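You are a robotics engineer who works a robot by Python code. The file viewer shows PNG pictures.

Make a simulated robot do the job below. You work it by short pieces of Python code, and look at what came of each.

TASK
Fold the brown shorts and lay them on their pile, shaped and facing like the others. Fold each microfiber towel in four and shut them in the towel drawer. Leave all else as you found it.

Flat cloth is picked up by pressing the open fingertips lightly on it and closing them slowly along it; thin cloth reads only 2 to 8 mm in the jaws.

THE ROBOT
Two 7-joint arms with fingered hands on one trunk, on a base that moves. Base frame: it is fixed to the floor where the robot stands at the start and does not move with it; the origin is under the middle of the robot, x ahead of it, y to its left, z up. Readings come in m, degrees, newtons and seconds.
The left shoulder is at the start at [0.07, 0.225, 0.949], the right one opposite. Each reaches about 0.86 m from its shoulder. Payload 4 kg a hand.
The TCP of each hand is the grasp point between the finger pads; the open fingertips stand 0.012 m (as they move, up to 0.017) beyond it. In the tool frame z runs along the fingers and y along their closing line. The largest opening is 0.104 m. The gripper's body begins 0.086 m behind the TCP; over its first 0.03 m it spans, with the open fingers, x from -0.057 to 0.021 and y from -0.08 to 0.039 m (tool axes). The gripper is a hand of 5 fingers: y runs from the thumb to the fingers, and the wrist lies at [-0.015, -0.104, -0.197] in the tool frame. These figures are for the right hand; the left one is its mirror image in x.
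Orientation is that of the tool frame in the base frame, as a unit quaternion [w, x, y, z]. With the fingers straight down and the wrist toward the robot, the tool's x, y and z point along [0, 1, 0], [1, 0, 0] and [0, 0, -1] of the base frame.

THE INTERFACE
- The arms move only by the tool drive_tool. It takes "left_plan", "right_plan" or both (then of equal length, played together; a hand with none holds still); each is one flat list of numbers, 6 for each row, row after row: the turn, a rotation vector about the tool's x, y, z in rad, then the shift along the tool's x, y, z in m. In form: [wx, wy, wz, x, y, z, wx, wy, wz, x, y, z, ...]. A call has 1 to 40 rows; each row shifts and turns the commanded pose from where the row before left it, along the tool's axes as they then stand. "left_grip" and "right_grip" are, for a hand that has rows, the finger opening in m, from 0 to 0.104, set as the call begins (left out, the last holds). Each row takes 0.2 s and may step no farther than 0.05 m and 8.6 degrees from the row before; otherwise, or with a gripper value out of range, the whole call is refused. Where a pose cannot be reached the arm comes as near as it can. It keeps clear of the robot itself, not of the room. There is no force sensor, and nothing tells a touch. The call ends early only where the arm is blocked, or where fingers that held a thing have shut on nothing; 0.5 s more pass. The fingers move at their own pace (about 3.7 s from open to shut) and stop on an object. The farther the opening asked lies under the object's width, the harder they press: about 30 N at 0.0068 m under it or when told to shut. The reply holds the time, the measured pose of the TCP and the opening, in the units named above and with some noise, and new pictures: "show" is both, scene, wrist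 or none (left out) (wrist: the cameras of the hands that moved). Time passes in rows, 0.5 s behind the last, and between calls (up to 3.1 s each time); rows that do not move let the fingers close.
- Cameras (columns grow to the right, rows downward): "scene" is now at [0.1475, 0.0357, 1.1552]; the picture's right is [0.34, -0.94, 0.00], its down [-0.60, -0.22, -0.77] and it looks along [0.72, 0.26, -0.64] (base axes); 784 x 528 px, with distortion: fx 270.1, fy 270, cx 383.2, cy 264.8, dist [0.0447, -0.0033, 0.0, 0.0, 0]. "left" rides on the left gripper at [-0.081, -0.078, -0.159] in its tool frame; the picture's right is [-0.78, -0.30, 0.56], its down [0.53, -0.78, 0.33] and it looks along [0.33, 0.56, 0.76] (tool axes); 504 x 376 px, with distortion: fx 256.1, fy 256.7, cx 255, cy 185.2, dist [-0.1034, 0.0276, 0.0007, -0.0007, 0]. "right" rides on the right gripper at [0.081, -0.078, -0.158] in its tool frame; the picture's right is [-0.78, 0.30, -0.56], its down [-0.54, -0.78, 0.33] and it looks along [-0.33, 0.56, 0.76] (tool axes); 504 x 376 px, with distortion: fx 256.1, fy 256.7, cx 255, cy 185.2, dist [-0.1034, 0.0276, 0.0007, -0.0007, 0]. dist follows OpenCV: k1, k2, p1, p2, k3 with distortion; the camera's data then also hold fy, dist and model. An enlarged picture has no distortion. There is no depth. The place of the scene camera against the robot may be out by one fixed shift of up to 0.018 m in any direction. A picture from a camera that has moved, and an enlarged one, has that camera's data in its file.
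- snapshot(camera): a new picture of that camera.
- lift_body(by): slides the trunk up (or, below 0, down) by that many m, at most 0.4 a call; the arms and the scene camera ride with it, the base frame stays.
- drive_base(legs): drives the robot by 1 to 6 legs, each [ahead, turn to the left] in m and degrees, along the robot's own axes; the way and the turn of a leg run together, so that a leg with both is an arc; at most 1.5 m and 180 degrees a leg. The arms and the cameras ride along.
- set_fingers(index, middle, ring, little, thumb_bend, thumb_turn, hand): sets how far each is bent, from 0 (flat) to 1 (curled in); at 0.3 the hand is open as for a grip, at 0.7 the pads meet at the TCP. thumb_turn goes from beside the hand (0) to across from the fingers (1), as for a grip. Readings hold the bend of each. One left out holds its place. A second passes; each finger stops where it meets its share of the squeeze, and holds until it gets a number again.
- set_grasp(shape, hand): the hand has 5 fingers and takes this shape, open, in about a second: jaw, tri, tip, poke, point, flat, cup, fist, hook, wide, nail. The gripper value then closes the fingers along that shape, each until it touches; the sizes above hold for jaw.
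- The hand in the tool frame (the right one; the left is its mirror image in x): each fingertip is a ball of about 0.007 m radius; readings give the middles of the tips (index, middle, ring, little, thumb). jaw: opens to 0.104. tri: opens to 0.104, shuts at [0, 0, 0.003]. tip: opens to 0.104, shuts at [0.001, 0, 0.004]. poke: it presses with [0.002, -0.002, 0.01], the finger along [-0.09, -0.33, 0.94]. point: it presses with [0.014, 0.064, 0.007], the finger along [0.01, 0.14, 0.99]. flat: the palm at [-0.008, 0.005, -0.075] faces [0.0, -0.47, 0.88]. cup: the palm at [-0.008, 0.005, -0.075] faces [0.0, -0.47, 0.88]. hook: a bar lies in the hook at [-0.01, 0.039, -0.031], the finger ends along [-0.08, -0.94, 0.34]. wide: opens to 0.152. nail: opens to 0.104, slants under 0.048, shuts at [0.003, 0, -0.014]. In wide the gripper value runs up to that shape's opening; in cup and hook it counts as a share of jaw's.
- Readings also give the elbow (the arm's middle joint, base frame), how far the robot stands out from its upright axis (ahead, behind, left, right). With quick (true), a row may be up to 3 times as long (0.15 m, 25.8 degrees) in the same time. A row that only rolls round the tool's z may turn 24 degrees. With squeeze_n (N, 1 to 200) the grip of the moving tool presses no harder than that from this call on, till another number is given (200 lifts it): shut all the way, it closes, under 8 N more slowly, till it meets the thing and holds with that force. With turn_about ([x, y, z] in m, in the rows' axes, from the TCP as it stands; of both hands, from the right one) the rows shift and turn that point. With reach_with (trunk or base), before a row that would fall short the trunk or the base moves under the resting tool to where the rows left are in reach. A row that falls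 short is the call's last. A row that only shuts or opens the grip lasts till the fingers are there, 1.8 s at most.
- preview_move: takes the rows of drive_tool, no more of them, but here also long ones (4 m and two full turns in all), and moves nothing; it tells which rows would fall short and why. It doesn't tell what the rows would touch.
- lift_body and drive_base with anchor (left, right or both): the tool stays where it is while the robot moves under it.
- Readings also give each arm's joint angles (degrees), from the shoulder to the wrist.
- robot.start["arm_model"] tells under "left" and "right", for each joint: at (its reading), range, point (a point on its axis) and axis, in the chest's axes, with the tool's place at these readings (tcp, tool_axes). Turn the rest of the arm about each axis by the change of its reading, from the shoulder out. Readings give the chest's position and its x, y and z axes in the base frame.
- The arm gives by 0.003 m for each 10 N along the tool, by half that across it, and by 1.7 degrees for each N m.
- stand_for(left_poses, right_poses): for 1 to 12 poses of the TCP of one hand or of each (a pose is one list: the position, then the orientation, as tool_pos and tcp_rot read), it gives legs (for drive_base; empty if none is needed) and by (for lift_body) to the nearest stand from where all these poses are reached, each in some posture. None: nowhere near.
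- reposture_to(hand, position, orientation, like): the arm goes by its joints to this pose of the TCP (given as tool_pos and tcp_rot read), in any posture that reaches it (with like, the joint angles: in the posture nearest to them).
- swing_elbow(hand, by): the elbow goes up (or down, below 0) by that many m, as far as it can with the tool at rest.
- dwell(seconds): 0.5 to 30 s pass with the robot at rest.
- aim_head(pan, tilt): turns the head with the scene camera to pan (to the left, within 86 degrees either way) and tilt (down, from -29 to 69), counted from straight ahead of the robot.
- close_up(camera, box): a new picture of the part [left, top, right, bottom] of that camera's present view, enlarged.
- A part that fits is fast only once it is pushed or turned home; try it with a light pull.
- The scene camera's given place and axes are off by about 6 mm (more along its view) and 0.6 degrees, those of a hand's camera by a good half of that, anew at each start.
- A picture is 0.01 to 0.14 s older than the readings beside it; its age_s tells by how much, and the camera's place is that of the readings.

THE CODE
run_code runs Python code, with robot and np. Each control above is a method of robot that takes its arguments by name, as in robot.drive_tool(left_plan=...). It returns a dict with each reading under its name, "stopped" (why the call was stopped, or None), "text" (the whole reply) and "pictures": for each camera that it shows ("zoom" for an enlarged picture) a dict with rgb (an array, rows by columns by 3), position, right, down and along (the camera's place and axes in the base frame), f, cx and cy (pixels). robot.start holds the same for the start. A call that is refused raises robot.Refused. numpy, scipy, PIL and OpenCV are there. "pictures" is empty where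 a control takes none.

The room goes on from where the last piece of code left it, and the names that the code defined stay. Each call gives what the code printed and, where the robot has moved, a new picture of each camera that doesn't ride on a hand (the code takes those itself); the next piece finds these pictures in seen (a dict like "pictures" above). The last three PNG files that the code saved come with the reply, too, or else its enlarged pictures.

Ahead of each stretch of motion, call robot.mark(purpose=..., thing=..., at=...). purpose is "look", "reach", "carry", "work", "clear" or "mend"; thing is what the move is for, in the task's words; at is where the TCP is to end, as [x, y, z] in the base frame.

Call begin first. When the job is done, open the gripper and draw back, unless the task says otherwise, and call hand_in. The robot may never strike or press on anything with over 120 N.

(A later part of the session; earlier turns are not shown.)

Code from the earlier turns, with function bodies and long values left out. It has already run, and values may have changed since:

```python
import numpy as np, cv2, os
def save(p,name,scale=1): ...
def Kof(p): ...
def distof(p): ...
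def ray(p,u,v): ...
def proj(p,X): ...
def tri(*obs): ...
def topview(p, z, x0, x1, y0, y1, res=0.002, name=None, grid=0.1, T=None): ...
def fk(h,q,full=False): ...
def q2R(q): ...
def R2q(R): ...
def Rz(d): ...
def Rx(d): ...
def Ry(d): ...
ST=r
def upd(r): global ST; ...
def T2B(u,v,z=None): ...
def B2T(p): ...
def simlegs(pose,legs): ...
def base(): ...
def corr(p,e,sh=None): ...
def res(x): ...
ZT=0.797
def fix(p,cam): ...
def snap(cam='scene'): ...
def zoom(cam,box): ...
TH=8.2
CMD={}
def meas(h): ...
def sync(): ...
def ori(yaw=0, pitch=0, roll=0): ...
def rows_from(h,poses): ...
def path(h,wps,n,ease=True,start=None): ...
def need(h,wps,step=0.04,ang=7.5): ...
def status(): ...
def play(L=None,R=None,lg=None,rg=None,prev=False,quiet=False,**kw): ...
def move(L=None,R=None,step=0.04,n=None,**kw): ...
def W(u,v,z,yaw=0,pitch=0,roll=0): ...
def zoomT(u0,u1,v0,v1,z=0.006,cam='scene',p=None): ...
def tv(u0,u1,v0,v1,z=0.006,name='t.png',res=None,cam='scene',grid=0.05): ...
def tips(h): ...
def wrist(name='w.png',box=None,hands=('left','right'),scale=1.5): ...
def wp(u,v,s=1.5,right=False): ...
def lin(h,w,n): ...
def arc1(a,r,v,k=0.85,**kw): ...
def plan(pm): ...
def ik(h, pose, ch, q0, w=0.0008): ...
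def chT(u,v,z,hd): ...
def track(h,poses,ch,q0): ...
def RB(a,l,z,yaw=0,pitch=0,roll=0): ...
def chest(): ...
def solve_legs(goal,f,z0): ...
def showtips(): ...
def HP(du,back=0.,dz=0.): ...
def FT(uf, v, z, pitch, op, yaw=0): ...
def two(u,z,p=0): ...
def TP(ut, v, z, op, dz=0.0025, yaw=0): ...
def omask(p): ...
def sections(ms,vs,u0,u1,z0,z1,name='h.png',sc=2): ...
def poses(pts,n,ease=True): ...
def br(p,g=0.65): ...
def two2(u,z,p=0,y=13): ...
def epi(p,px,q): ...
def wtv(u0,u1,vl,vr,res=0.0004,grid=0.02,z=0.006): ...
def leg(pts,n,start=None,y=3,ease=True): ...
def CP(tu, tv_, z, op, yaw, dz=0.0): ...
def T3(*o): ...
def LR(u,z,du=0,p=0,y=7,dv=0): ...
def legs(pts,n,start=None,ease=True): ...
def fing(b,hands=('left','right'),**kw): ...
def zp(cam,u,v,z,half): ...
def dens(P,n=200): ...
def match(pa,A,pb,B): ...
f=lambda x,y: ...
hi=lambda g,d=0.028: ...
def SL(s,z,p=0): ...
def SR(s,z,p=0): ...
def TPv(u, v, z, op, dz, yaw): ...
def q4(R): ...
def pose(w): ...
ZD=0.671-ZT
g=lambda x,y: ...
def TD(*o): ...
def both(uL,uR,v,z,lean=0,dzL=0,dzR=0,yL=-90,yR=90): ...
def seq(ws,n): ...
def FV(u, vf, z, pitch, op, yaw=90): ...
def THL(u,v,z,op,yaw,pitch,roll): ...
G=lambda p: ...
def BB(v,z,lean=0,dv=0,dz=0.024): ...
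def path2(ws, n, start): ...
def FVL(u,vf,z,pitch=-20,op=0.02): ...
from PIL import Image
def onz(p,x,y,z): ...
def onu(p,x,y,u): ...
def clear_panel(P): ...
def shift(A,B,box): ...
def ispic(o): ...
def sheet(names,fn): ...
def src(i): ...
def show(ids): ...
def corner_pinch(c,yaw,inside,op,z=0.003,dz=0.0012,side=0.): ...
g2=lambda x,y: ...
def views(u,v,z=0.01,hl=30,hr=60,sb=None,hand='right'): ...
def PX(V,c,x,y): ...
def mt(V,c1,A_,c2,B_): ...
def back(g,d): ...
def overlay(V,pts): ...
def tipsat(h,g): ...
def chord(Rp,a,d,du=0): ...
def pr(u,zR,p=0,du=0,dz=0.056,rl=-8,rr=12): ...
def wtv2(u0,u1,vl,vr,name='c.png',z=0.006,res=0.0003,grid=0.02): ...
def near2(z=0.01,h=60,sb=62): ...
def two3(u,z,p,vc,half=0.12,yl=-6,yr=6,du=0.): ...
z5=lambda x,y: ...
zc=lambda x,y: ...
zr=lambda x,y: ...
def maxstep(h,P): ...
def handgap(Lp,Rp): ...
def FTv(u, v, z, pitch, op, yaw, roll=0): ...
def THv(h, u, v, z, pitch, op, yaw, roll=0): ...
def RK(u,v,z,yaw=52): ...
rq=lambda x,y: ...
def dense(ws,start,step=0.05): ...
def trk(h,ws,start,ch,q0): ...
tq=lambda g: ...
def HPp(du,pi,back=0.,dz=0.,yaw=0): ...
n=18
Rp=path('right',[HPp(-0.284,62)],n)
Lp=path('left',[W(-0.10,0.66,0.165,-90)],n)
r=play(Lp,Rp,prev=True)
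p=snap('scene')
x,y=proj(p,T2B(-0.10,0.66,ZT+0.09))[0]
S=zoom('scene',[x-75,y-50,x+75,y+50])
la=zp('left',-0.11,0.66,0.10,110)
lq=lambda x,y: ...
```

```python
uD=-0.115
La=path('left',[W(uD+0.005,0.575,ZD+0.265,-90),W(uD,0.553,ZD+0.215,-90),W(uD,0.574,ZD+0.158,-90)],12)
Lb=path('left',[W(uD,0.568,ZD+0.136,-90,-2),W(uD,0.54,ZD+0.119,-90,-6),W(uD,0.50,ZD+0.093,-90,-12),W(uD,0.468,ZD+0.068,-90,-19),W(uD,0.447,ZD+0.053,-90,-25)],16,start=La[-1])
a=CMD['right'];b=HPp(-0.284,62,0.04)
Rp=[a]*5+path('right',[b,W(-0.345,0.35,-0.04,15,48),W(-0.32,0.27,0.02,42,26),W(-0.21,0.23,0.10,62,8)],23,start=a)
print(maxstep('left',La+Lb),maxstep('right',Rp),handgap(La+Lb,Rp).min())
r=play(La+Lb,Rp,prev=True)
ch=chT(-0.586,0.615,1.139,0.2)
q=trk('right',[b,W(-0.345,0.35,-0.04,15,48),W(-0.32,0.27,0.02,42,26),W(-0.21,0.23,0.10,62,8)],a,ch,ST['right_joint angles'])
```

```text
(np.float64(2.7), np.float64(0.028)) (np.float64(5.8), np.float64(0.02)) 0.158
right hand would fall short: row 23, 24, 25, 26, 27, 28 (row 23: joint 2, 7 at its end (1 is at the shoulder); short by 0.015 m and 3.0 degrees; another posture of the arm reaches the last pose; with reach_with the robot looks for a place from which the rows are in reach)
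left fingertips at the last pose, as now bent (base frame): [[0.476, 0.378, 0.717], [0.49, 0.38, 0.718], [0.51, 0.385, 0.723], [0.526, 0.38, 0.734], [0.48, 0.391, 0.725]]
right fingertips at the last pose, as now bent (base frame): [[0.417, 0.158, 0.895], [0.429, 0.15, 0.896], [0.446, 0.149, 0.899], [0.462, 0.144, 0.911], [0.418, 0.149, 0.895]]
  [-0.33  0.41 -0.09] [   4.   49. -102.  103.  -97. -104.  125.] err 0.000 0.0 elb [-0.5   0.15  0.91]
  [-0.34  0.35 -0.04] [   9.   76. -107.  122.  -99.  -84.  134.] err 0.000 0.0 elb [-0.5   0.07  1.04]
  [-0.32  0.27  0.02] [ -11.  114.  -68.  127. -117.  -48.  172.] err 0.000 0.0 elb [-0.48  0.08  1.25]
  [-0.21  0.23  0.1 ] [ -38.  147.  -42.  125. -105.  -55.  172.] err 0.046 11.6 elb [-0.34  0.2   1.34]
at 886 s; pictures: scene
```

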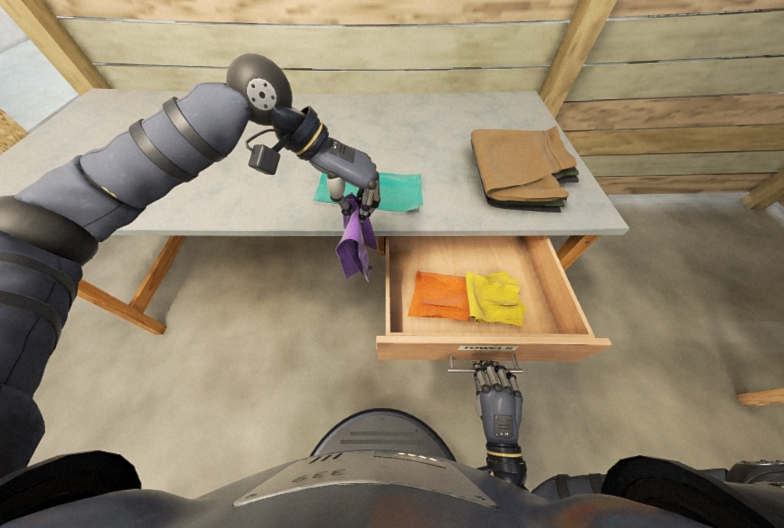

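```python
Rw=[b,W(-0.335,0.37,-0.02,0,58),W(-0.27,0.31,0.035,0,52),W(-0.13,0.265,0.06,0,28),W(-0.07,0.255,0.10,15,4)]
q=trk('right',Rw+[W(0.0,0.40,0.12,50,0)],a,ch,ST['right_joint angles'])
Rp=[a]*5+path('right',Rw,23,start=a)
print(maxstep('right',Rp),handgap(La+Lb,Rp).min())
r=play(La+Lb,Rp,prev=True)
# lowest points of the hand against the front panel's top
for g_ in Rp[5::2]:
    pts=np.array([[0,-0.036,0.0],[0,-0.06,-0.06],[0,-0.08,-0.11],[-0.015,-0.15,-0.197],[0,0.036,0.01]])@g_[1].T+g_[0]
    print(np.array([(B2T(p_)-[0,0,ZT])[[0,2]] for p_ in pts]).round(3).tolist())
```

```text
[-0.33  0.41 -0.09] [   4.   49. -102.  103.  -97. -104.  125.] err 0.000 0.0 elb [-0.5   0.15  0.91]
  [-0.34  0.37 -0.02] [   4.   63. -103.  121.  -97. -102.  121.] err 0.000 0.0 elb [-0.51  0.11  0.97]
  [-0.27  0.31  0.04] [ 13.  83. -98. 134. -85. -87. 128.] err 0.000 0.0 elb [-0.5   0.07  1.08]
  [-0.13  0.26  0.06] [ 35.  92. -73. 133. -20. -43. 105.] err 0.000 0.0 elb [-0.51  0.06  1.14]
  [-0.07  0.26  0.1 ] [ 54.  81. -60. 114.  68. -48.  22.] err 0.000 0.0 elb [-0.45  0.07  1.11]
  [-0.    0.4   0.12] [ 67.  52. -61.  94.  85. -65. -14.] err 0.000 0.0 elb [-0.31  0.14  1.06]
(np.float64(5.6), np.float64(0.039)) 0.126
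every row is in reach
left fingertips at the last pose, as now bent (base frame): [[0.476, 0.378, 0.717], [0.49, 0.38, 0.718], [0.51, 0.385, 0.723], [0.526, 0.38, 0.734], [0.48, 0.391, 0.725]]
right fingertips at the last pose, as now bent (base frame): [[0.556, 0.202, 0.894], [0.558, 0.188, 0.896], [0.57, 0.174, 0.898], [0.578, 0.161, 0.911], [0.55, 0.196, 0.895]]
[[-0.324, -0.133], [-0.388, -0.126], [-0.442, -0.12], [-0.551, -0.141], [-0.281, -0.074]]
[[-0.345, -0.119], [-0.409, -0.112], [-0.463, -0.107], [-0.573, -0.127], [-0.302, -0.06]]
[[-0.349, -0.089], [-0.413, -0.08], [-0.467, -0.072], [-0.577, -0.09], [-0.305, -0.031]]
[[-0.354, -0.046], [-0.418, -0.034], [-0.471, -0.024], [-0.582, -0.037], [-0.307, 0.009]]
[[-0.323, -0.009], [-0.386, 0.006], [-0.438, 0.019], [-0.55, 0.014], [-0.273, 0.043]]
[[-0.269, 0.015], [-0.329, 0.038], [-0.38, 0.057], [-0.491, 0.065], [-0.213, 0.061]]
[[-0.201, 0.03], [-0.255, 0.065], [-0.301, 0.093], [-0.409, 0.122], [-0.137, 0.065]]
[[-0.156, 0.047], [-0.204, 0.09], [-0.244, 0.126], [-0.345, 0.173], [-0.087, 0.069]]
[[-0.131, 0.063], [-0.172, 0.113], [-0.207, 0.154], [-0.298, 0.215], [-0.06, 0.076]]
[[-0.115, 0.077], [-0.151, 0.131], [-0.181, 0.176], [-0.264, 0.246], [-0.044, 0.083]]
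[[-0.108, 0.088], [-0.139, 0.145], [-0.165, 0.192], [-0.24, 0.269], [-0.037, 0.088]]
[[-0.105, 0.097], [-0.132, 0.156], [-0.154, 0.204], [-0.224, 0.286], [-0.035, 0.093]]
at 889 s; pictures: scene
```

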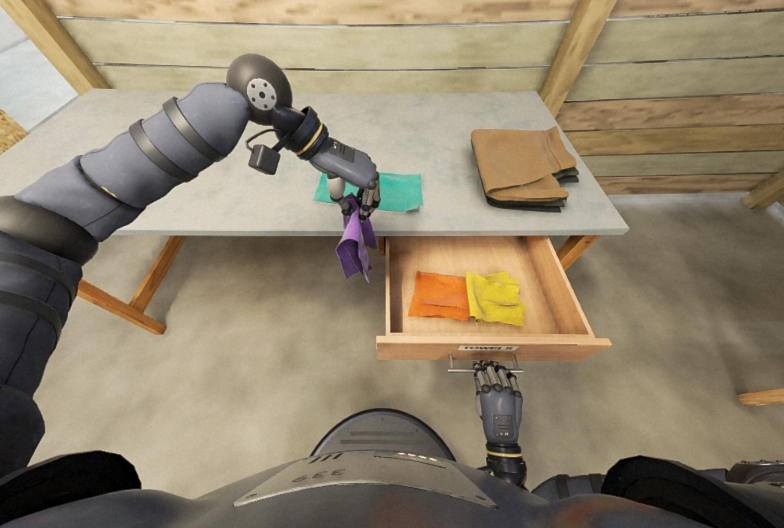

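```python
robot.mark(purpose='carry',thing='purple microfiber towel',at=[float(x) for x in Lb[-1][0]])
LL=La+Lb
R1=[a]*5+path('right',[b,W(-0.335,0.37,-0.02,0,58)],8,start=a)
play(La+[Lb[1]],R1,rg=0.042);showtips()
p=snap('scene');x,y=proj(p,T2B(-0.115,0.53,ZT+ZD+0.07))[0];S=zoom('scene',[x-75,y-50,x+75,y+50]);Image.fromarray(S['rgb']).save('b.png')
la=zp('left',-0.115,0.56,ZD+0.06,110);Image.fromarray(la['rgb']).resize((1008,752),Image.LANCZOS).save('a.png')
```

```text
left T [-0.1144  0.572   0.8151] err [ 0.0006  0.0002 -0.0007] ang 0.3 open 0.0 bend [0.69, 0.7, 0.71, 0.72, 0.67, 1.0] q [62.6, 22.7, -76.0, 93.9, 80.0, -61.1, -26.2] elb [-0.2382  0.951   1.001 ]
right T [-0.3351  0.3697  0.7773] err [-0.0001 -0.0003  0.0003] ang 0.1 open 0.0415 bend [0.55, 0.54, 0.54, 0.54, 0.55, 1.0] q [0.0, 63.2, -98.3, 120.9, -98.3, -99.9, 121.4] elb [-0.5167  0.1051  0.974 ]
t 892.6 stopped None base [-0.5863  0.6152  1.1399] hdg 0.2
left [[-0.1215  0.5674  0.0058]
 [-0.1074  0.5676  0.0069]
 [-0.0874  0.5721  0.0106]
 [-0.115   0.5821  0.0084]] [[-0.0071, 0.0046, 0.0052], [0.007, 0.0045, 0.0041], [0.027, 0.0, 0.0005], [0.0431, 0.0021, -0.012], [-0.0005, -0.0101, 0.0029]]
right [[-0.3172  0.3756 -0.0065]
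 [-0.3171  0.3587 -0.0056]
 [-0.3195  0.3405 -0.0022]
 [-0.349   0.3695 -0.0531]] [[0.0059, 0.0266, 0.0045], [-0.011, 0.0275, 0.0041], [-0.0292, 0.0291, 0.0002], [-0.0426, 0.032, -0.011], [-0.0002, -0.0297, 0.0023]]
at 894 s; pictures: scene, b.png, a.png
```

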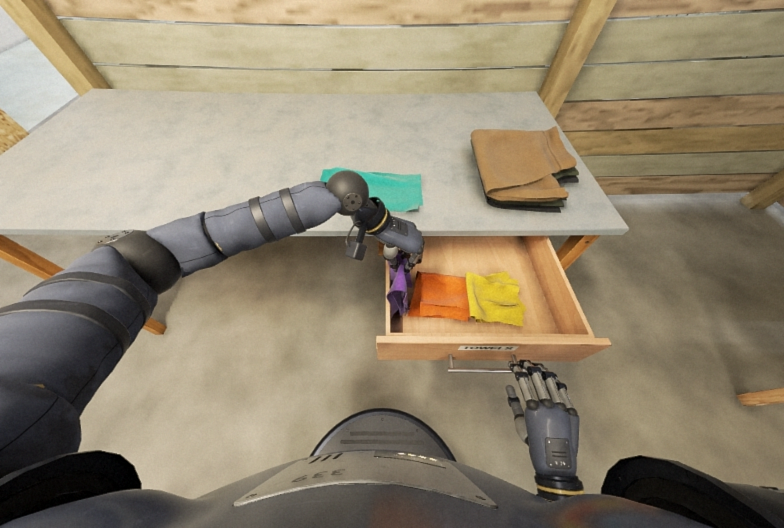

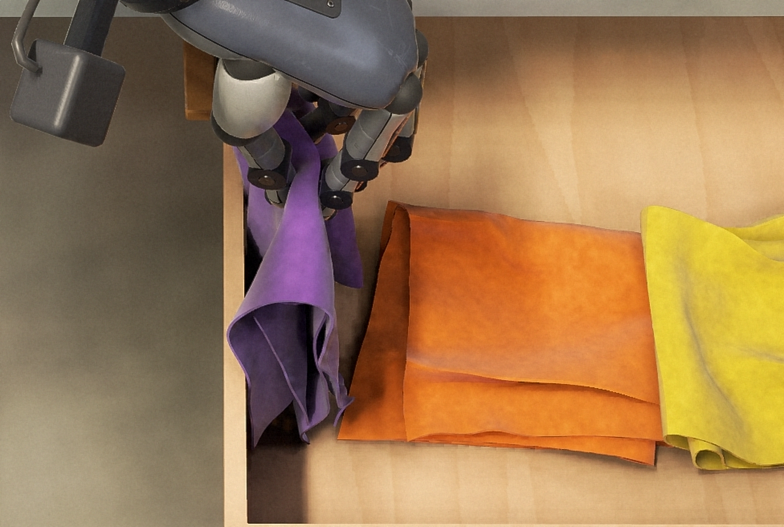

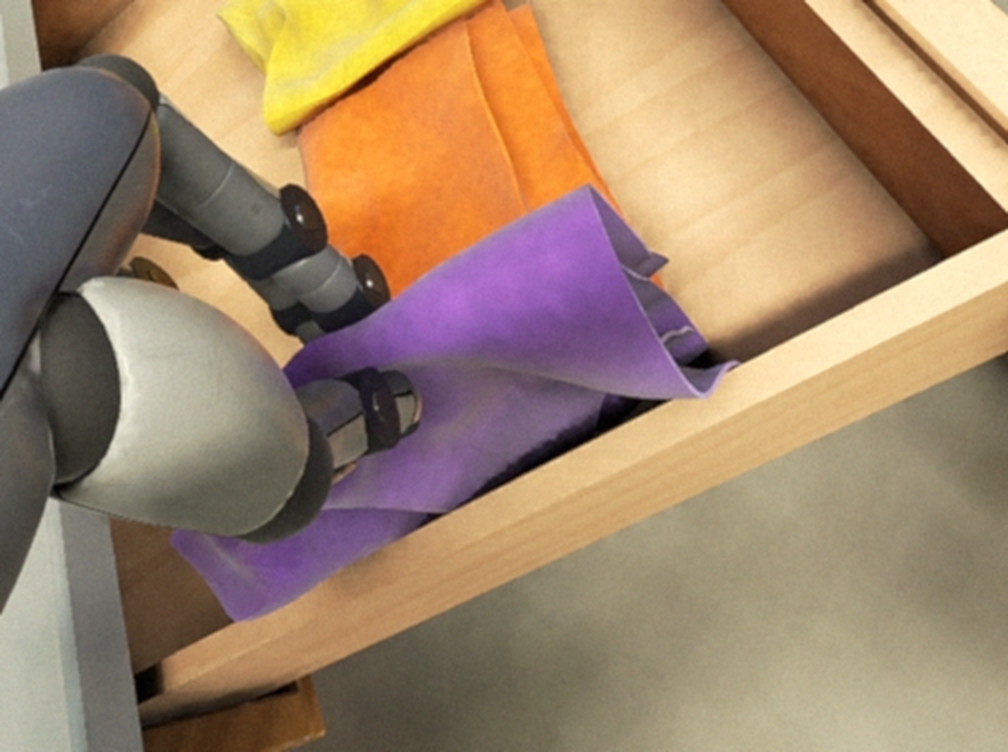

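```python
Lb=path('left',[W(uD,0.569,ZD+0.129,-90,-2),W(uD,0.543,ZD+0.114,-90,-6),W(uD,0.505,ZD+0.091,-90,-12),W(uD,0.473,ZD+0.068,-90,-19),W(uD,0.452,ZD+0.053,-90,-25)],17)
R2=path('right',[W(-0.27,0.31,0.035,0,52),W(-0.13,0.265,0.06,0,28),W(-0.09,0.25,0.10,20,6)],17)
r=play(Lb,R2,prev=True)
if 'every row is in reach' in r['text']:
    play(Lb,R2);showtips()
    p=snap('scene');x,y=proj(p,T2B(-0.115,0.47,ZT+ZD+0.04))[0];S=zoom('scene',[x-67,y-45,x+67,y+45]);Image.fromarray(S['rgb']).save('b.png')
    la=zp('left',-0.115,0.48,ZD+0.04,130);Image.fromarray(la['rgb']).resize((1008,752),Image.LANCZOS).save('a.png')
```

```text
every row is in reach
left fingertips at the last pose, as now bent (base frame): [[0.476, 0.383, 0.717], [0.489, 0.385, 0.718], [0.51, 0.39, 0.723], [0.526, 0.385, 0.734], [0.48, 0.396, 0.725]]
right fingertips at the last pose, as now bent (base frame): [[0.556, 0.207, 0.896], [0.564, 0.193, 0.896], [0.573, 0.178, 0.9], [0.581, 0.165, 0.912], [0.509, 0.176, 0.891]]
left T [-0.1147  0.4521  0.7234] err [ 0.0003  0.0001 -0.0006] ang 0.4 open 0.0 bend [0.69, 0.71, 0.71, 0.72, 0.67, 1.0] q [64.5, -14.6, -89.0, 51.6, 70.5, -69.4, -23.3] elb [-0.2334  0.7392  1.005 ]
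right T [-0.0899  0.2495  0.8969] err [ 0.0001 -0.0005 -0.0001] ang 0.4 open 0.0418 bend [0.55, 0.54, 0.54, 0.54, 0.55, 1.0] q [38.1, 86.2, -46.8, 115.7, 74.1, -41.5, 13.8] elb [-0.4804  0.0625  1.119 ]
t 901.7 stopped None base [-0.5862  0.6151  1.1397] hdg 0.2
left [[-0.1218  0.4501 -0.0873]
 [-0.1077  0.4497 -0.0862]
 [-0.0877  0.4524 -0.081 ]
 [-0.1153  0.4625 -0.079 ]] [[-0.0071, 0.0046, 0.0052], [0.007, 0.0045, 0.0041], [0.027, 0.0, 0.0005], [0.0431, 0.0021, -0.012], [-0.0005, -0.0101, 0.0029]]
right [[-0.0665  0.2641  0.0911]
 [-0.06    0.2493  0.0918]
 [-0.0527  0.2318  0.0956]
 [-0.1174  0.2394  0.0876]] [[0.0059, 0.0266, 0.0045], [-0.0103, 0.0278, 0.0039], [-0.0292, 0.0291, 0.0002], [-0.0426, 0.032, -0.011], [-0.0002, -0.0297, 0.0023]]
at 903 s; pictures: scene, b.png, a.png
```

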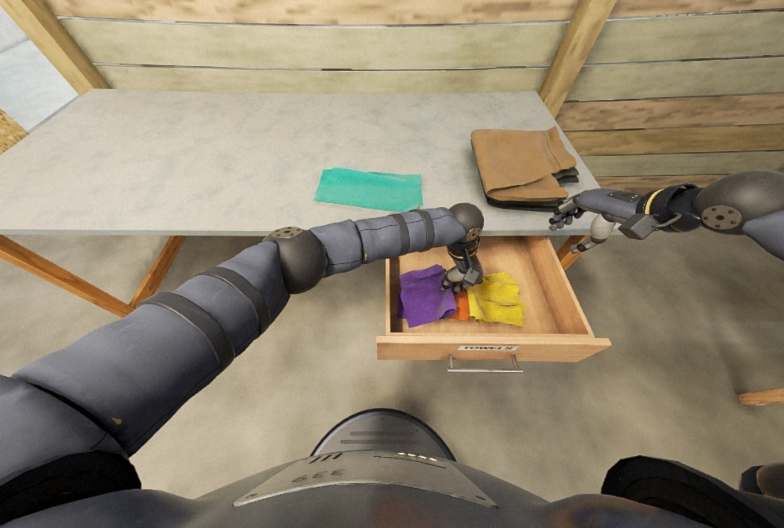

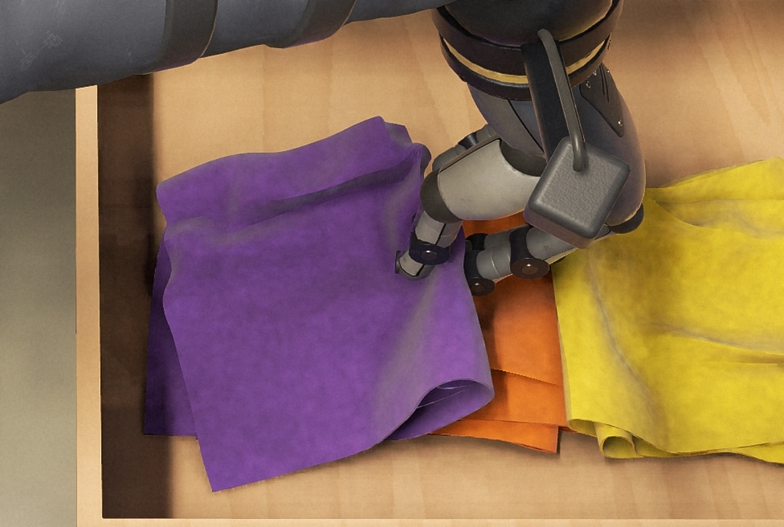

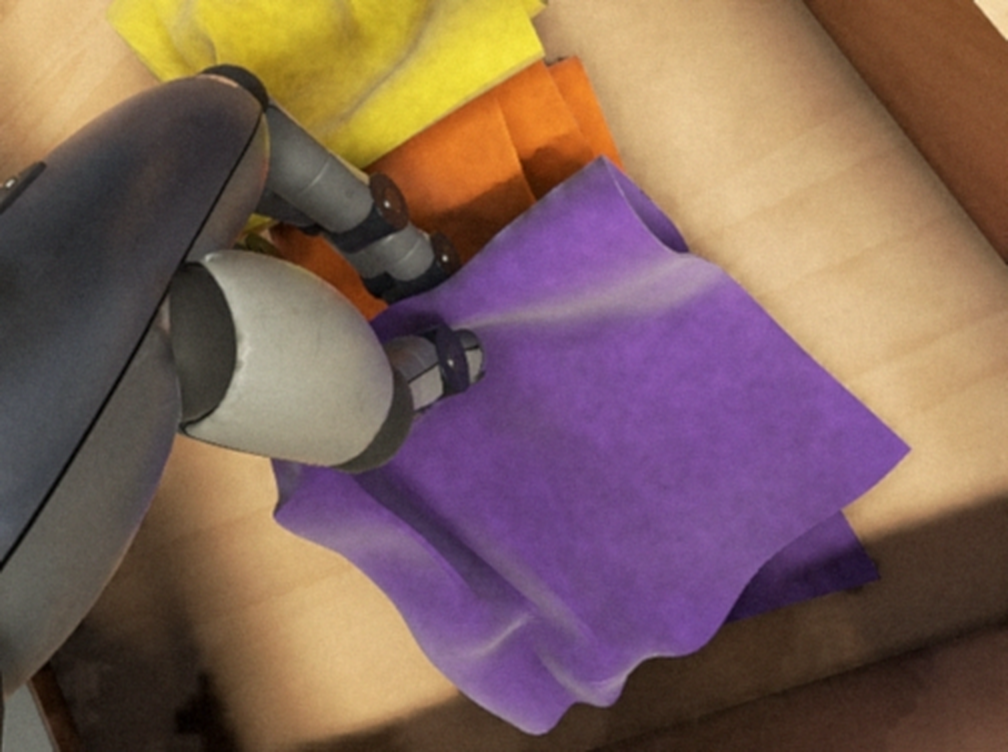

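```python
L1=lin('left',W(uD,0.432,ZD+0.069,-90,-24),7)
L2=path('left',[W(uD,0.425,ZD+0.105,-90,-16),W(uD-0.005,0.46,ZD+0.17,-88,-6)],6,False,start=L1[-1])
r=play(L1+L2,prev=True)
if 'every row is in reach' in r['text']:
    robot.mark(purpose='clear',thing='purple microfiber towel',at=[float(x) for x in L2[-1][0]])
    play(L1+L2,lg=0.046);showtips()
    tv(-0.27,0.02,0.2,0.64,z=ZD+0.02,grid=0.02)
    la=zp('left',-0.115,0.49,ZD+0.03,100);Image.fromarray(la['rgb']).resize((1008,752),Image.LANCZOS).save('a.png')
    p=snap('scene');x,y=proj(p,T2B(-0.115,0.47,ZT+ZD+0.04))[0];S=zoom('scene',[x-67,y-45,x+67,y+45]);Image.fromarray(S['rgb']).save('b.png')
```

```text
every row is in reach
left fingertips at the last pose, as now bent (base frame): [[0.47, 0.387, 0.835], [0.483, 0.391, 0.836], [0.504, 0.398, 0.84], [0.519, 0.397, 0.853], [0.473, 0.403, 0.839]]
left T [-0.1189  0.4599  0.8408] err [ 0.0011 -0.0001 -0.0002] ang 0.2 open 0.0471 bend [0.52, 0.52, 0.52, 0.52, 0.5, 1.0] q [70.9, 3.0, -81.6, 80.5, 77.3, -63.6, -14.1] elb [-0.2039  0.839   1.034 ]
right T [-0.0899  0.2489  0.8964] err [ 0.0001 -0.0011 -0.0006] ang 0.3 open 0.0418 bend [0.55, 0.54, 0.54, 0.54, 0.55, 1.0] q [38.1, 86.2, -46.8, 115.7, 74.1, -41.4, 13.9] elb [-0.4804  0.0625  1.12  ]
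t 905.7 stopped None base [-0.586   0.6144  1.1398] hdg 0.2
left [[-0.1236  0.4302  0.03  ]
 [-0.1069  0.4303  0.0296]
 [-0.0912  0.4309  0.033 ]
 [-0.1198  0.4901  0.0381]] [[-0.0058, 0.03, 0.0037], [0.0109, 0.0306, 0.004], [0.0266, 0.0302, 0.0006], [0.0415, 0.0332, -0.0122], [0.0002, -0.0302, 0.0019]]
right [[-0.0665  0.2635  0.0907]
 [-0.06    0.2486  0.0914]
 [-0.0527  0.2312  0.0952]
 [-0.1174  0.2388  0.087 ]] [[0.0059, 0.0266, 0.0045], [-0.0103, 0.0278, 0.0039], [-0.0292, 0.0291, 0.0002], [-0.0426, 0.032, -0.011], [-0.0002, -0.0297, 0.0023]]
at 906 s; pictures: scene, t.png, a.png, b.png
```

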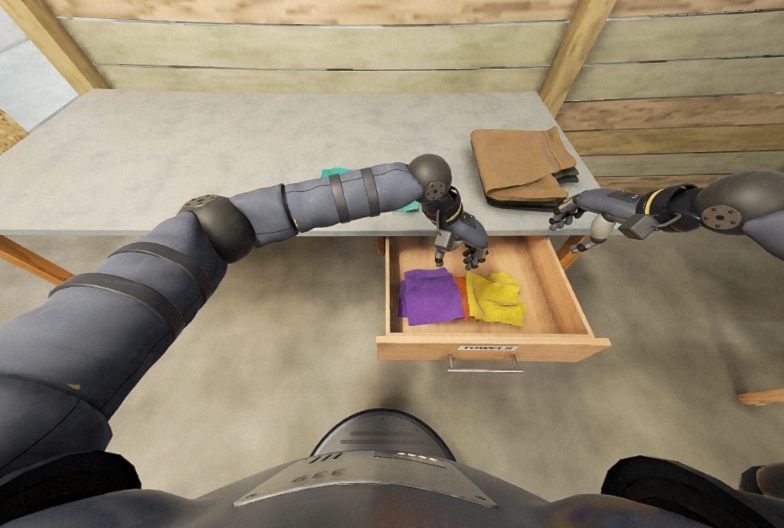

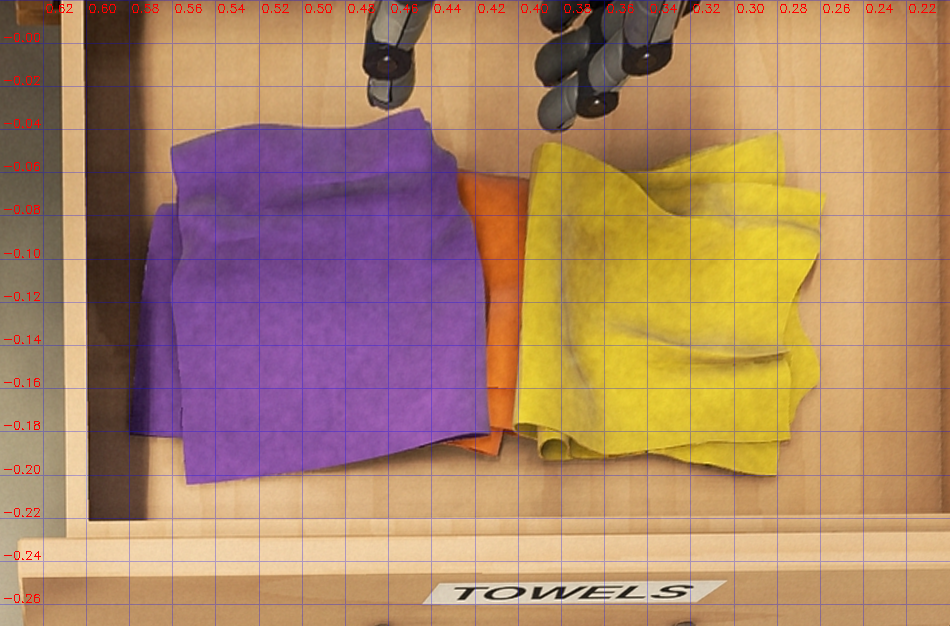

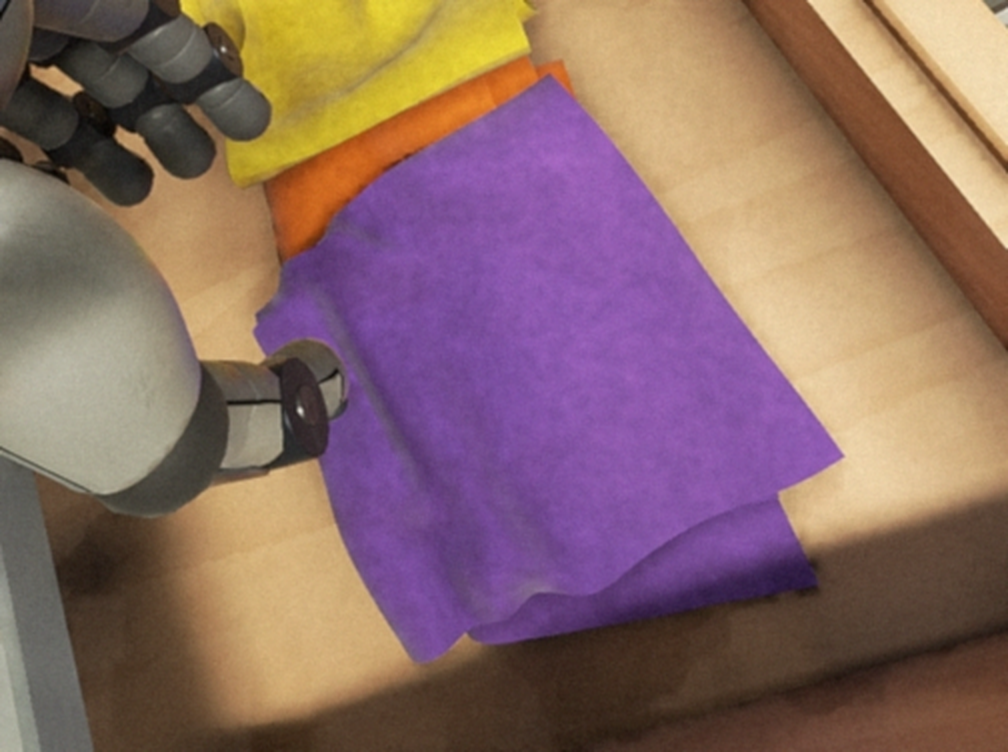

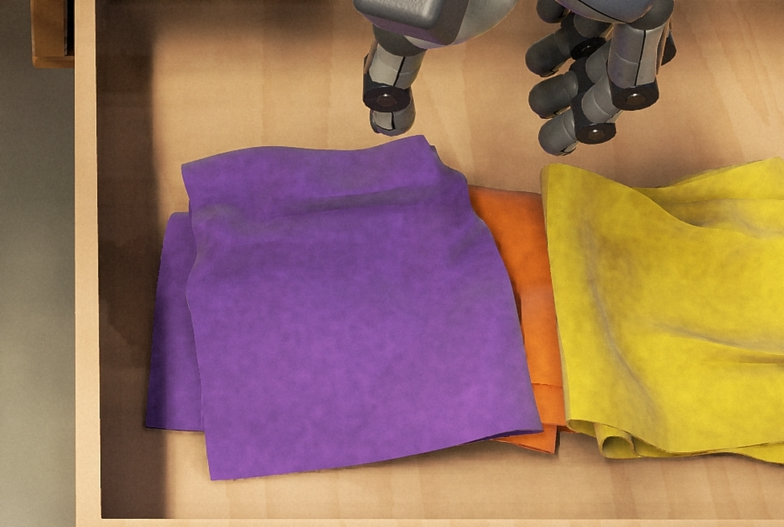

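```python
dB=0.096
gT=TPv(0.166,0.660,0.0036,0.064,0.0006,87)
sh=lambda g_,du:(g_[0]+Rz(TH)@[du,0,0],g_[1])
Lw=[W(-0.14,0.62,0.11,-80,0),W(-0.19,0.88,0.13,-45,0)]
Rw=[W(-0.04,0.36,0.13,45,2),W(0.04,0.55,0.10,75,0),sh(hi(gT,0.06),-dB)]
n=max(need('left',Lw),need('right',Rw));print(n)
Lp=path('left',Lw,n);Rp=path('right',Rw,n)
print(handgap(Lp,Rp).min())
R2=path('right',[sh(gT,-dB)],3,start=Rp[-1])+path('right',[sh(hi(gT,0.17),-dB-0.02)],5,start=sh(gT,-dB))
r=play(Lp+[Lp[-1]]*8,Rp+R2,prev=True)
ch=chT(-0.586,0.615,1.139,0.2)
q=trk('right',Rw+[sh(gT,-dB),sh(hi(gT,0.17),-dB-0.02),W(-0.115-dB,0.24,ZD+0.24,90),W(-0.115-dB,0.215,ZD+0.15,90),W(-0.115-dB,0.34,ZD+0.06,90,-25)],CMD['right'],ch,ST['right_joint angles'])
```

```text
19
0.139
every row is in reach
left fingertips at the last pose, as now bent (base frame): [[0.367, 0.776, 0.923], [0.377, 0.789, 0.923], [0.386, 0.802, 0.927], [0.398, 0.812, 0.939], [0.321, 0.817, 0.925]]
right fingertips at the last pose, as now bent (base frame): [[0.606, 0.641, 0.978], [0.622, 0.644, 0.978], [0.64, 0.646, 0.982], [0.654, 0.649, 0.994], [0.617, 0.586, 0.978]]
  [-0.04  0.36  0.13] [ 55.  61. -48. 104.  83. -65. -10.] err 0.000 0.0 elb [-0.36  0.11  1.05]
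  [0.04 0.55 0.1 ] [ 68.  24. -58.  70.  85. -74. -38.] err 0.000 0.0 elb [-0.22  0.27  1.03]
  [0.07 0.66 0.07] [ 74.  -0. -59.  36.  87. -74. -60.] err 0.000 0.0 elb [-0.2   0.41  1.06]
  [0.07 0.66 0.01] [ 70.  -3. -59.  28.  87. -69. -67.] err 0.000 0.0 elb [-0.2   0.43  1.04]
  [0.05 0.66 0.18] [ 81.   4. -57.  49.  89. -81. -47.] err 0.000 0.0 elb [-0.19  0.38  1.1 ]
  [-0.21  0.24  0.11] [ 40.  90. -46. 108. 125. -75. -79.] err 0.000 0.0 elb [-0.5   0.06  1.14]
  [-0.21  0.22  0.02] [ 33.  87. -52. 100. 123. -67. -91.] err 0.000 0.0 elb [-0.49  0.06  1.12]
  [-0.21  0.34 -0.07] [ 37.  62. -62. 116.  69. -72. -42.] err 0.000 0.0 elb [-0.41  0.11  1.01]
at 906 s; pictures: scene
```

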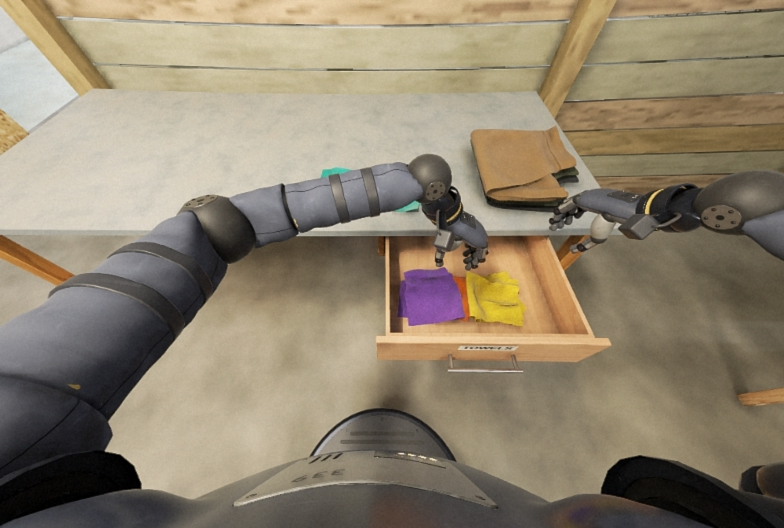

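```python
robot.mark(purpose='reach',thing='teal microfiber towel',at=[float(x) for x in gT[0]])
play(Lp,Rp,rg=0.064,quiet=True)
r=upd(robot.drive_base(legs=[[dB,0]]));sync();status();print(r['stopped'])
tv(0.04,0.30,0.47,0.85,z=0.006,grid=0.02)
tv(0.04,0.30,0.47,0.85,z=0.005,grid=0.02,cam='right',name='c.png')
```

```text
left T [-0.0949  0.8799  0.9271] err [0. 0. 0.] ang 0.0 open 0.0471 bend [0.52, 0.52, 0.52, 0.52, 0.5, 1.0] q [62.5, 87.7, -65.4, 133.2, 86.9, -51.6, 0.3] elb [-0.3906  1.17    1.133 ]
right T [0.1645 0.6593 0.8721] err [0. 0. 0.] ang 0.0 open 0.0629 bend [0.45, 0.46, 0.46, 0.45, 0.46, 1.0] q [73.7, 0.3, -59.2, 37.1, 87.2, -73.5, -59.3] elb [-0.1005  0.4068  1.057 ]
t 912.2 stopped None base [-0.4914  0.6155  1.1398] hdg 0.4
None
at 912 s; pictures: scene, t.png, c.png
```

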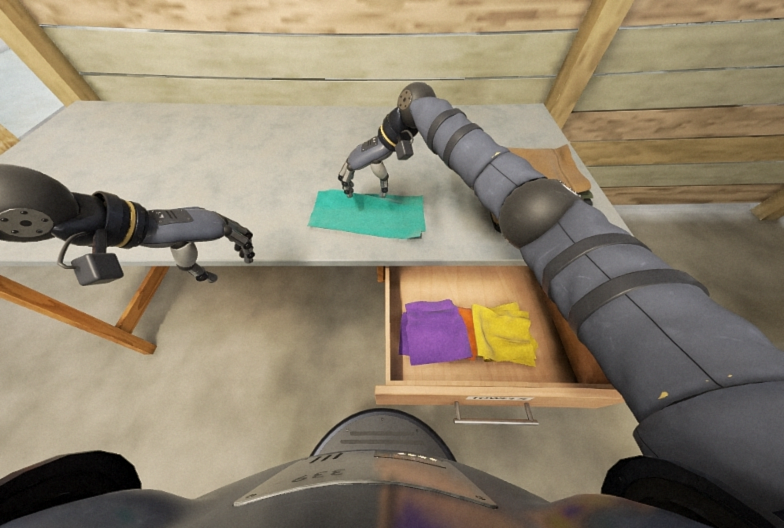

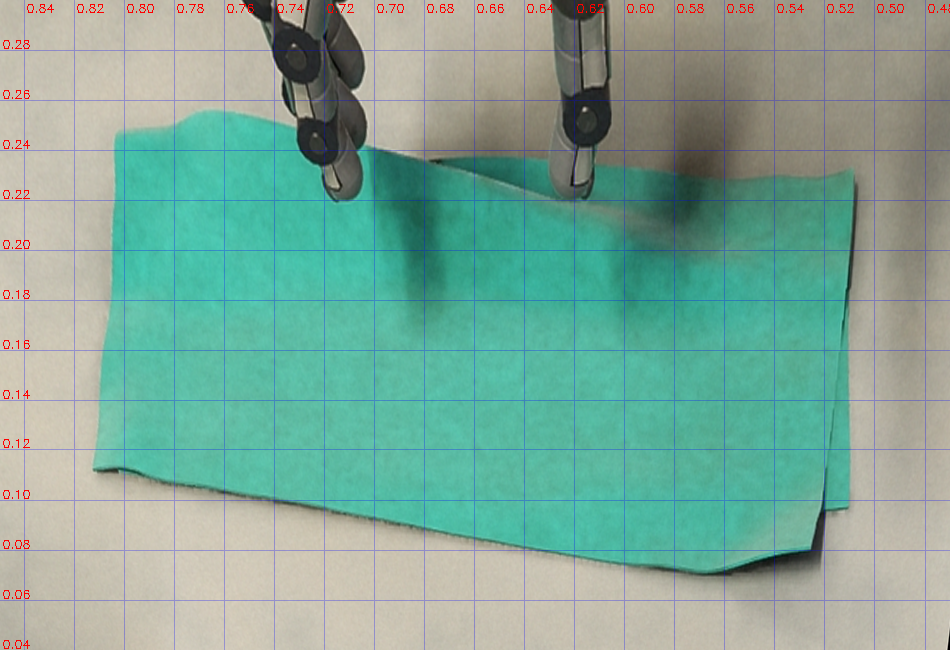

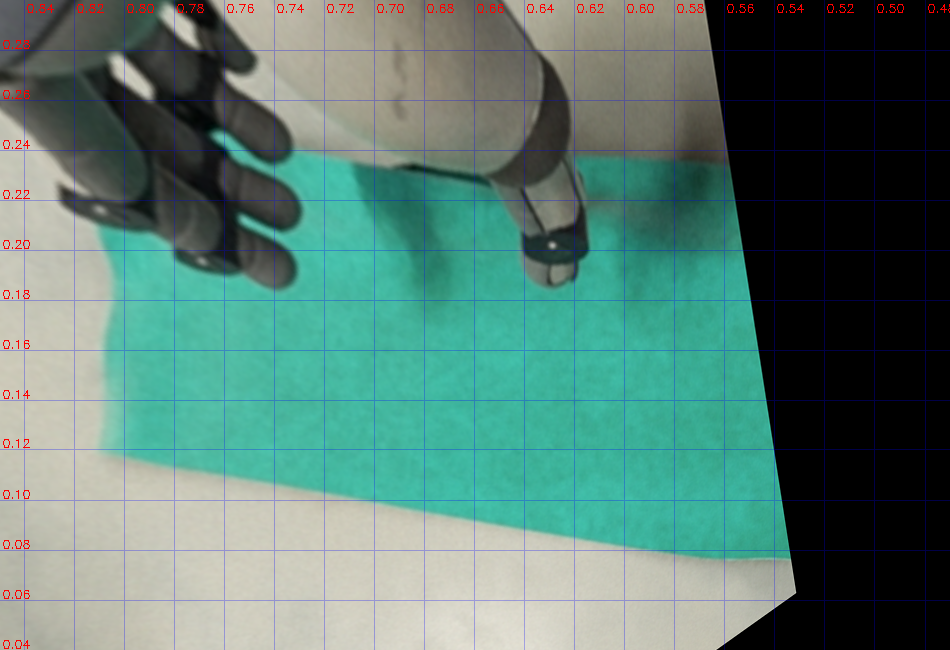

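```python
gT=TPv(0.165,0.660,0.0034,0.064,0.0004,86)
play(None,path('right',[hi(gT,0.008),gT],6),quiet=True);showtips()
robot.mark(purpose='work',thing='teal microfiber towel',at=[float(x) for x in gT[0]])
hT=TPv(0.165,0.660,0.0034,0.03,0.0002,86)
play(None,lin('right',hT,6),rg=0.028);showtips()
tv(0.04,0.30,0.47,0.85,z=0.006,grid=0.02)
Image.fromarray(zp('right',0.165,0.67,0.01,90)['rgb']).resize((1008,752),Image.LANCZOS).save('a.png')
```

```text
left [[-0.0776  0.8547  0.1193]
 [-0.0654  0.8661  0.1191]
 [-0.0546  0.8775  0.1225]
 [-0.1161  0.9014  0.121 ]] [[-0.0058, 0.03, 0.0037], [0.0109, 0.0306, 0.004], [0.0266, 0.0302, 0.0006], [0.0415, 0.0332, -0.0122], [0.0002, -0.0302, 0.0019]]
right [[0.1621 0.7004 0.0056]
 [0.1806 0.6973 0.0057]
 [0.1965 0.6982 0.0087]
 [0.1625 0.6196 0.0056]] [[0.0065, 0.0394, 0.0037], [-0.0122, 0.0376, 0.0037], [-0.028, 0.0397, 0.0008], [-0.0428, 0.0415, -0.0117], [0.0004, -0.0412, 0.0031]]
left T [-0.0948  0.8799  0.9271] err [ 0.0001 -0.      0.    ] ang 0.1 open 0.0471 bend [0.52, 0.52, 0.52, 0.52, 0.5, 1.0] q [62.5, 87.7, -65.5, 133.2, 86.9, -51.5, 0.3] elb [-0.3906  1.17    1.133 ]
right T [0.1651 0.6609 0.8125] err [0.0001 0.0009 0.002 ] ang 0.2 open 0.0167 bend [0.68, 0.65, 0.69, 0.69, 0.64, 1.0] q [71.8, -1.6, -67.5, 29.9, 94.9, -66.4, -65.3] elb [-0.1047  0.4195  1.045 ]
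t 916.3 stopped None base [-0.4913  0.6155  1.14  ] hdg 0.4
left [[-0.0776  0.8547  0.1194]
 [-0.0654  0.8661  0.1191]
 [-0.0546  0.8775  0.1226]
 [-0.1161  0.9014  0.1212]] [[-0.0058, 0.03, 0.0037], [0.0109, 0.0306, 0.004], [0.0266, 0.0302, 0.0006], [0.0415, 0.0332, -0.0122], [0.0002, -0.0302, 0.0019]]
right [[0.1596 0.6731 0.0061]
 [0.1767 0.6742 0.0053]
 [0.1935 0.6694 0.0088]
 [0.1628 0.6483 0.0058]] [[0.0064, 0.0117, 0.0025], [-0.0106, 0.0141, 0.0033], [-0.0277, 0.0105, -0.0002], [-0.0421, 0.0117, -0.0117], [0.0014, -0.0128, 0.0026]]
at 916 s; pictures: scene, t.png, a.png
```

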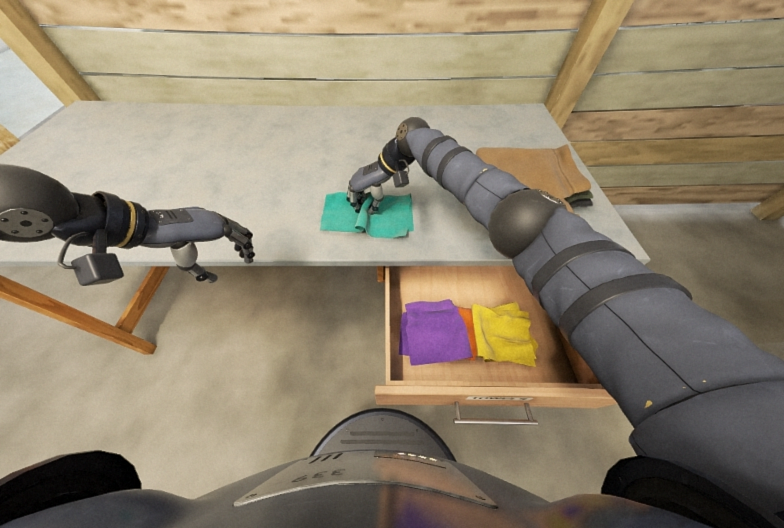

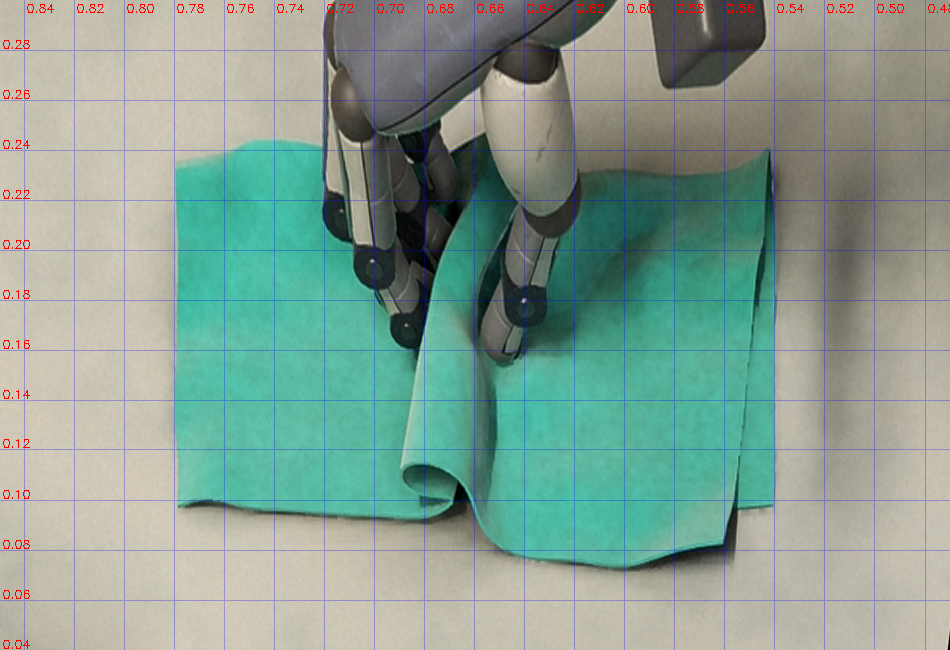

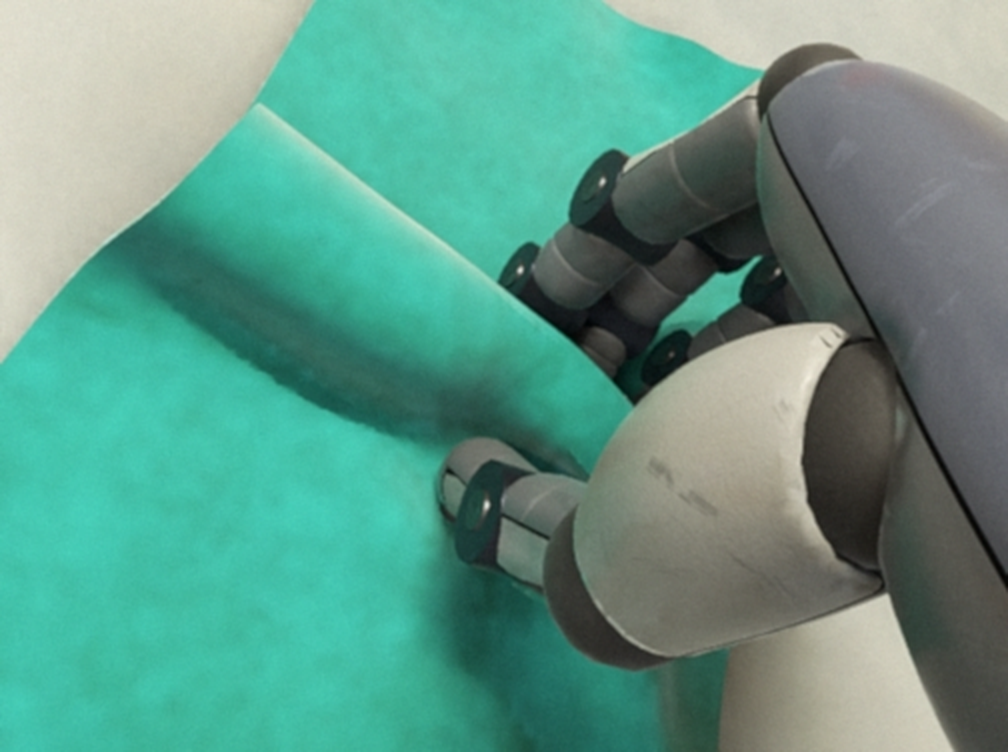

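```python
hT2=hi(hT,0.0004)
play(None,[hT2]*5,rg=0.002);showtips()
Rw=[W(0.165,0.660,0.06,86),W(0.14,0.645,0.18,88)]
r=move(R=Rw,n=12,prev=True)
if 'every row is in reach' in r['text']:
    move(R=Rw,n=12);showtips()
    rb=zp('right',0.14,0.645,0.11,120);Image.fromarray(rb['rgb']).resize((1008,752),Image.LANCZOS).save('a.png')
    p=snap('scene');x,y=proj(p,T2B(0.14,0.645,ZT+0.11))[0];S=zoom('scene',[x-67,y-45,x+67,y+45]);Image.fromarray(S['rgb']).save('b.png')
    Image.fromarray(snap('left')['rgb']).resize((1008,752),Image.LANCZOS).save('c.png')
```

```text
left T [-0.0948  0.8798  0.9271] err [ 0.0001 -0.0001  0.    ] ang 0.1 open 0.0471 bend [0.52, 0.52, 0.52, 0.52, 0.5, 1.0] q [62.5, 87.7, -65.5, 133.2, 86.9, -51.5, 0.3] elb [-0.3906  1.17    1.133 ]
right T [0.1657 0.6604 0.8132] err [0.0007 0.0004 0.0023] ang 0.3 open 0.004 bend [0.68, 0.7, 0.71, 0.71, 0.68, 1.0] q [71.9, -1.5, -67.4, 29.8, 94.9, -66.4, -65.3] elb [-0.1047  0.4195  1.045 ]
t 918.1 stopped None base [-0.4913  0.6154  1.14  ] hdg 0.4
left [[-0.0776  0.8546  0.1194]
 [-0.0654  0.866   0.1191]
 [-0.0547  0.8774  0.1226]
 [-0.1161  0.9013  0.1212]] [[-0.0058, 0.03, 0.0037], [0.0109, 0.0306, 0.004], [0.0266, 0.0302, 0.0006], [0.0415, 0.0332, -0.0122], [0.0002, -0.0302, 0.0019]]
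right [[0.1632 0.6704 0.0056]
 [0.1784 0.6674 0.0071]
 [0.1938 0.6621 0.0096]
 [0.1653 0.6552 0.0075]] [[0.0033, 0.0097, 0.0037], [-0.0121, 0.0078, 0.0022], [-0.0279, 0.0037, -0.0003], [-0.042, 0.0068, -0.012], [0.0001, -0.0053, 0.0017]]
every row is in reach
right fingertips at the last pose, as now bent (base frame): [[0.699, 0.622, 0.972], [0.718, 0.623, 0.973], [0.734, 0.62, 0.976], [0.748, 0.624, 0.988], [0.706, 0.608, 0.975]]
left T [-0.0942  0.8798  0.9269] err [ 0.0007 -0.0001 -0.0002] ang 0.1 open 0.0471 bend [0.52, 0.52, 0.52, 0.52, 0.5, 1.0] q [62.5, 87.7, -65.4, 133.2, 86.9, -51.6, 0.3] elb [-0.3906  1.17    1.133 ]
right T [0.1404 0.6452 0.9768] err [ 0.0004  0.0002 -0.0002] ang 0.3 open 0.0022 bend [0.68, 0.7, 0.71, 0.71, 0.69, 1.0] q [83.4, 8.5, -66.5, 51.9, 97.8, -78.3, -47.7] elb [-0.0919  0.3612  1.11  ]
t 921.3 stopped None base [-0.4906  0.6154  1.1399] hdg 0.4
left [[-0.077   0.8546  0.1192]
 [-0.0648  0.866   0.1189]
 [-0.054   0.8774  0.1224]
 [-0.1155  0.9013  0.121 ]] [[-0.0058, 0.03, 0.0037], [0.0109, 0.0306, 0.004], [0.0266, 0.0302, 0.0006], [0.0415, 0.0332, -0.0122], [0.0002, -0.0302, 0.0019]]
right [[0.1333 0.6541 0.1686]
 [0.1527 0.6518 0.1699]
 [0.1682 0.6461 0.1718]
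 [0.1394 0.6397 0.1716]] [[0.0074, 0.0087, 0.0042], [-0.0121, 0.0071, 0.0028], [-0.0277, 0.0019, 0.0009], [-0.0423, 0.0051, -0.0121], [0.0008, -0.0055, 0.0012]]
at 923 s; pictures: scene, a.png, b.png, c.png
```

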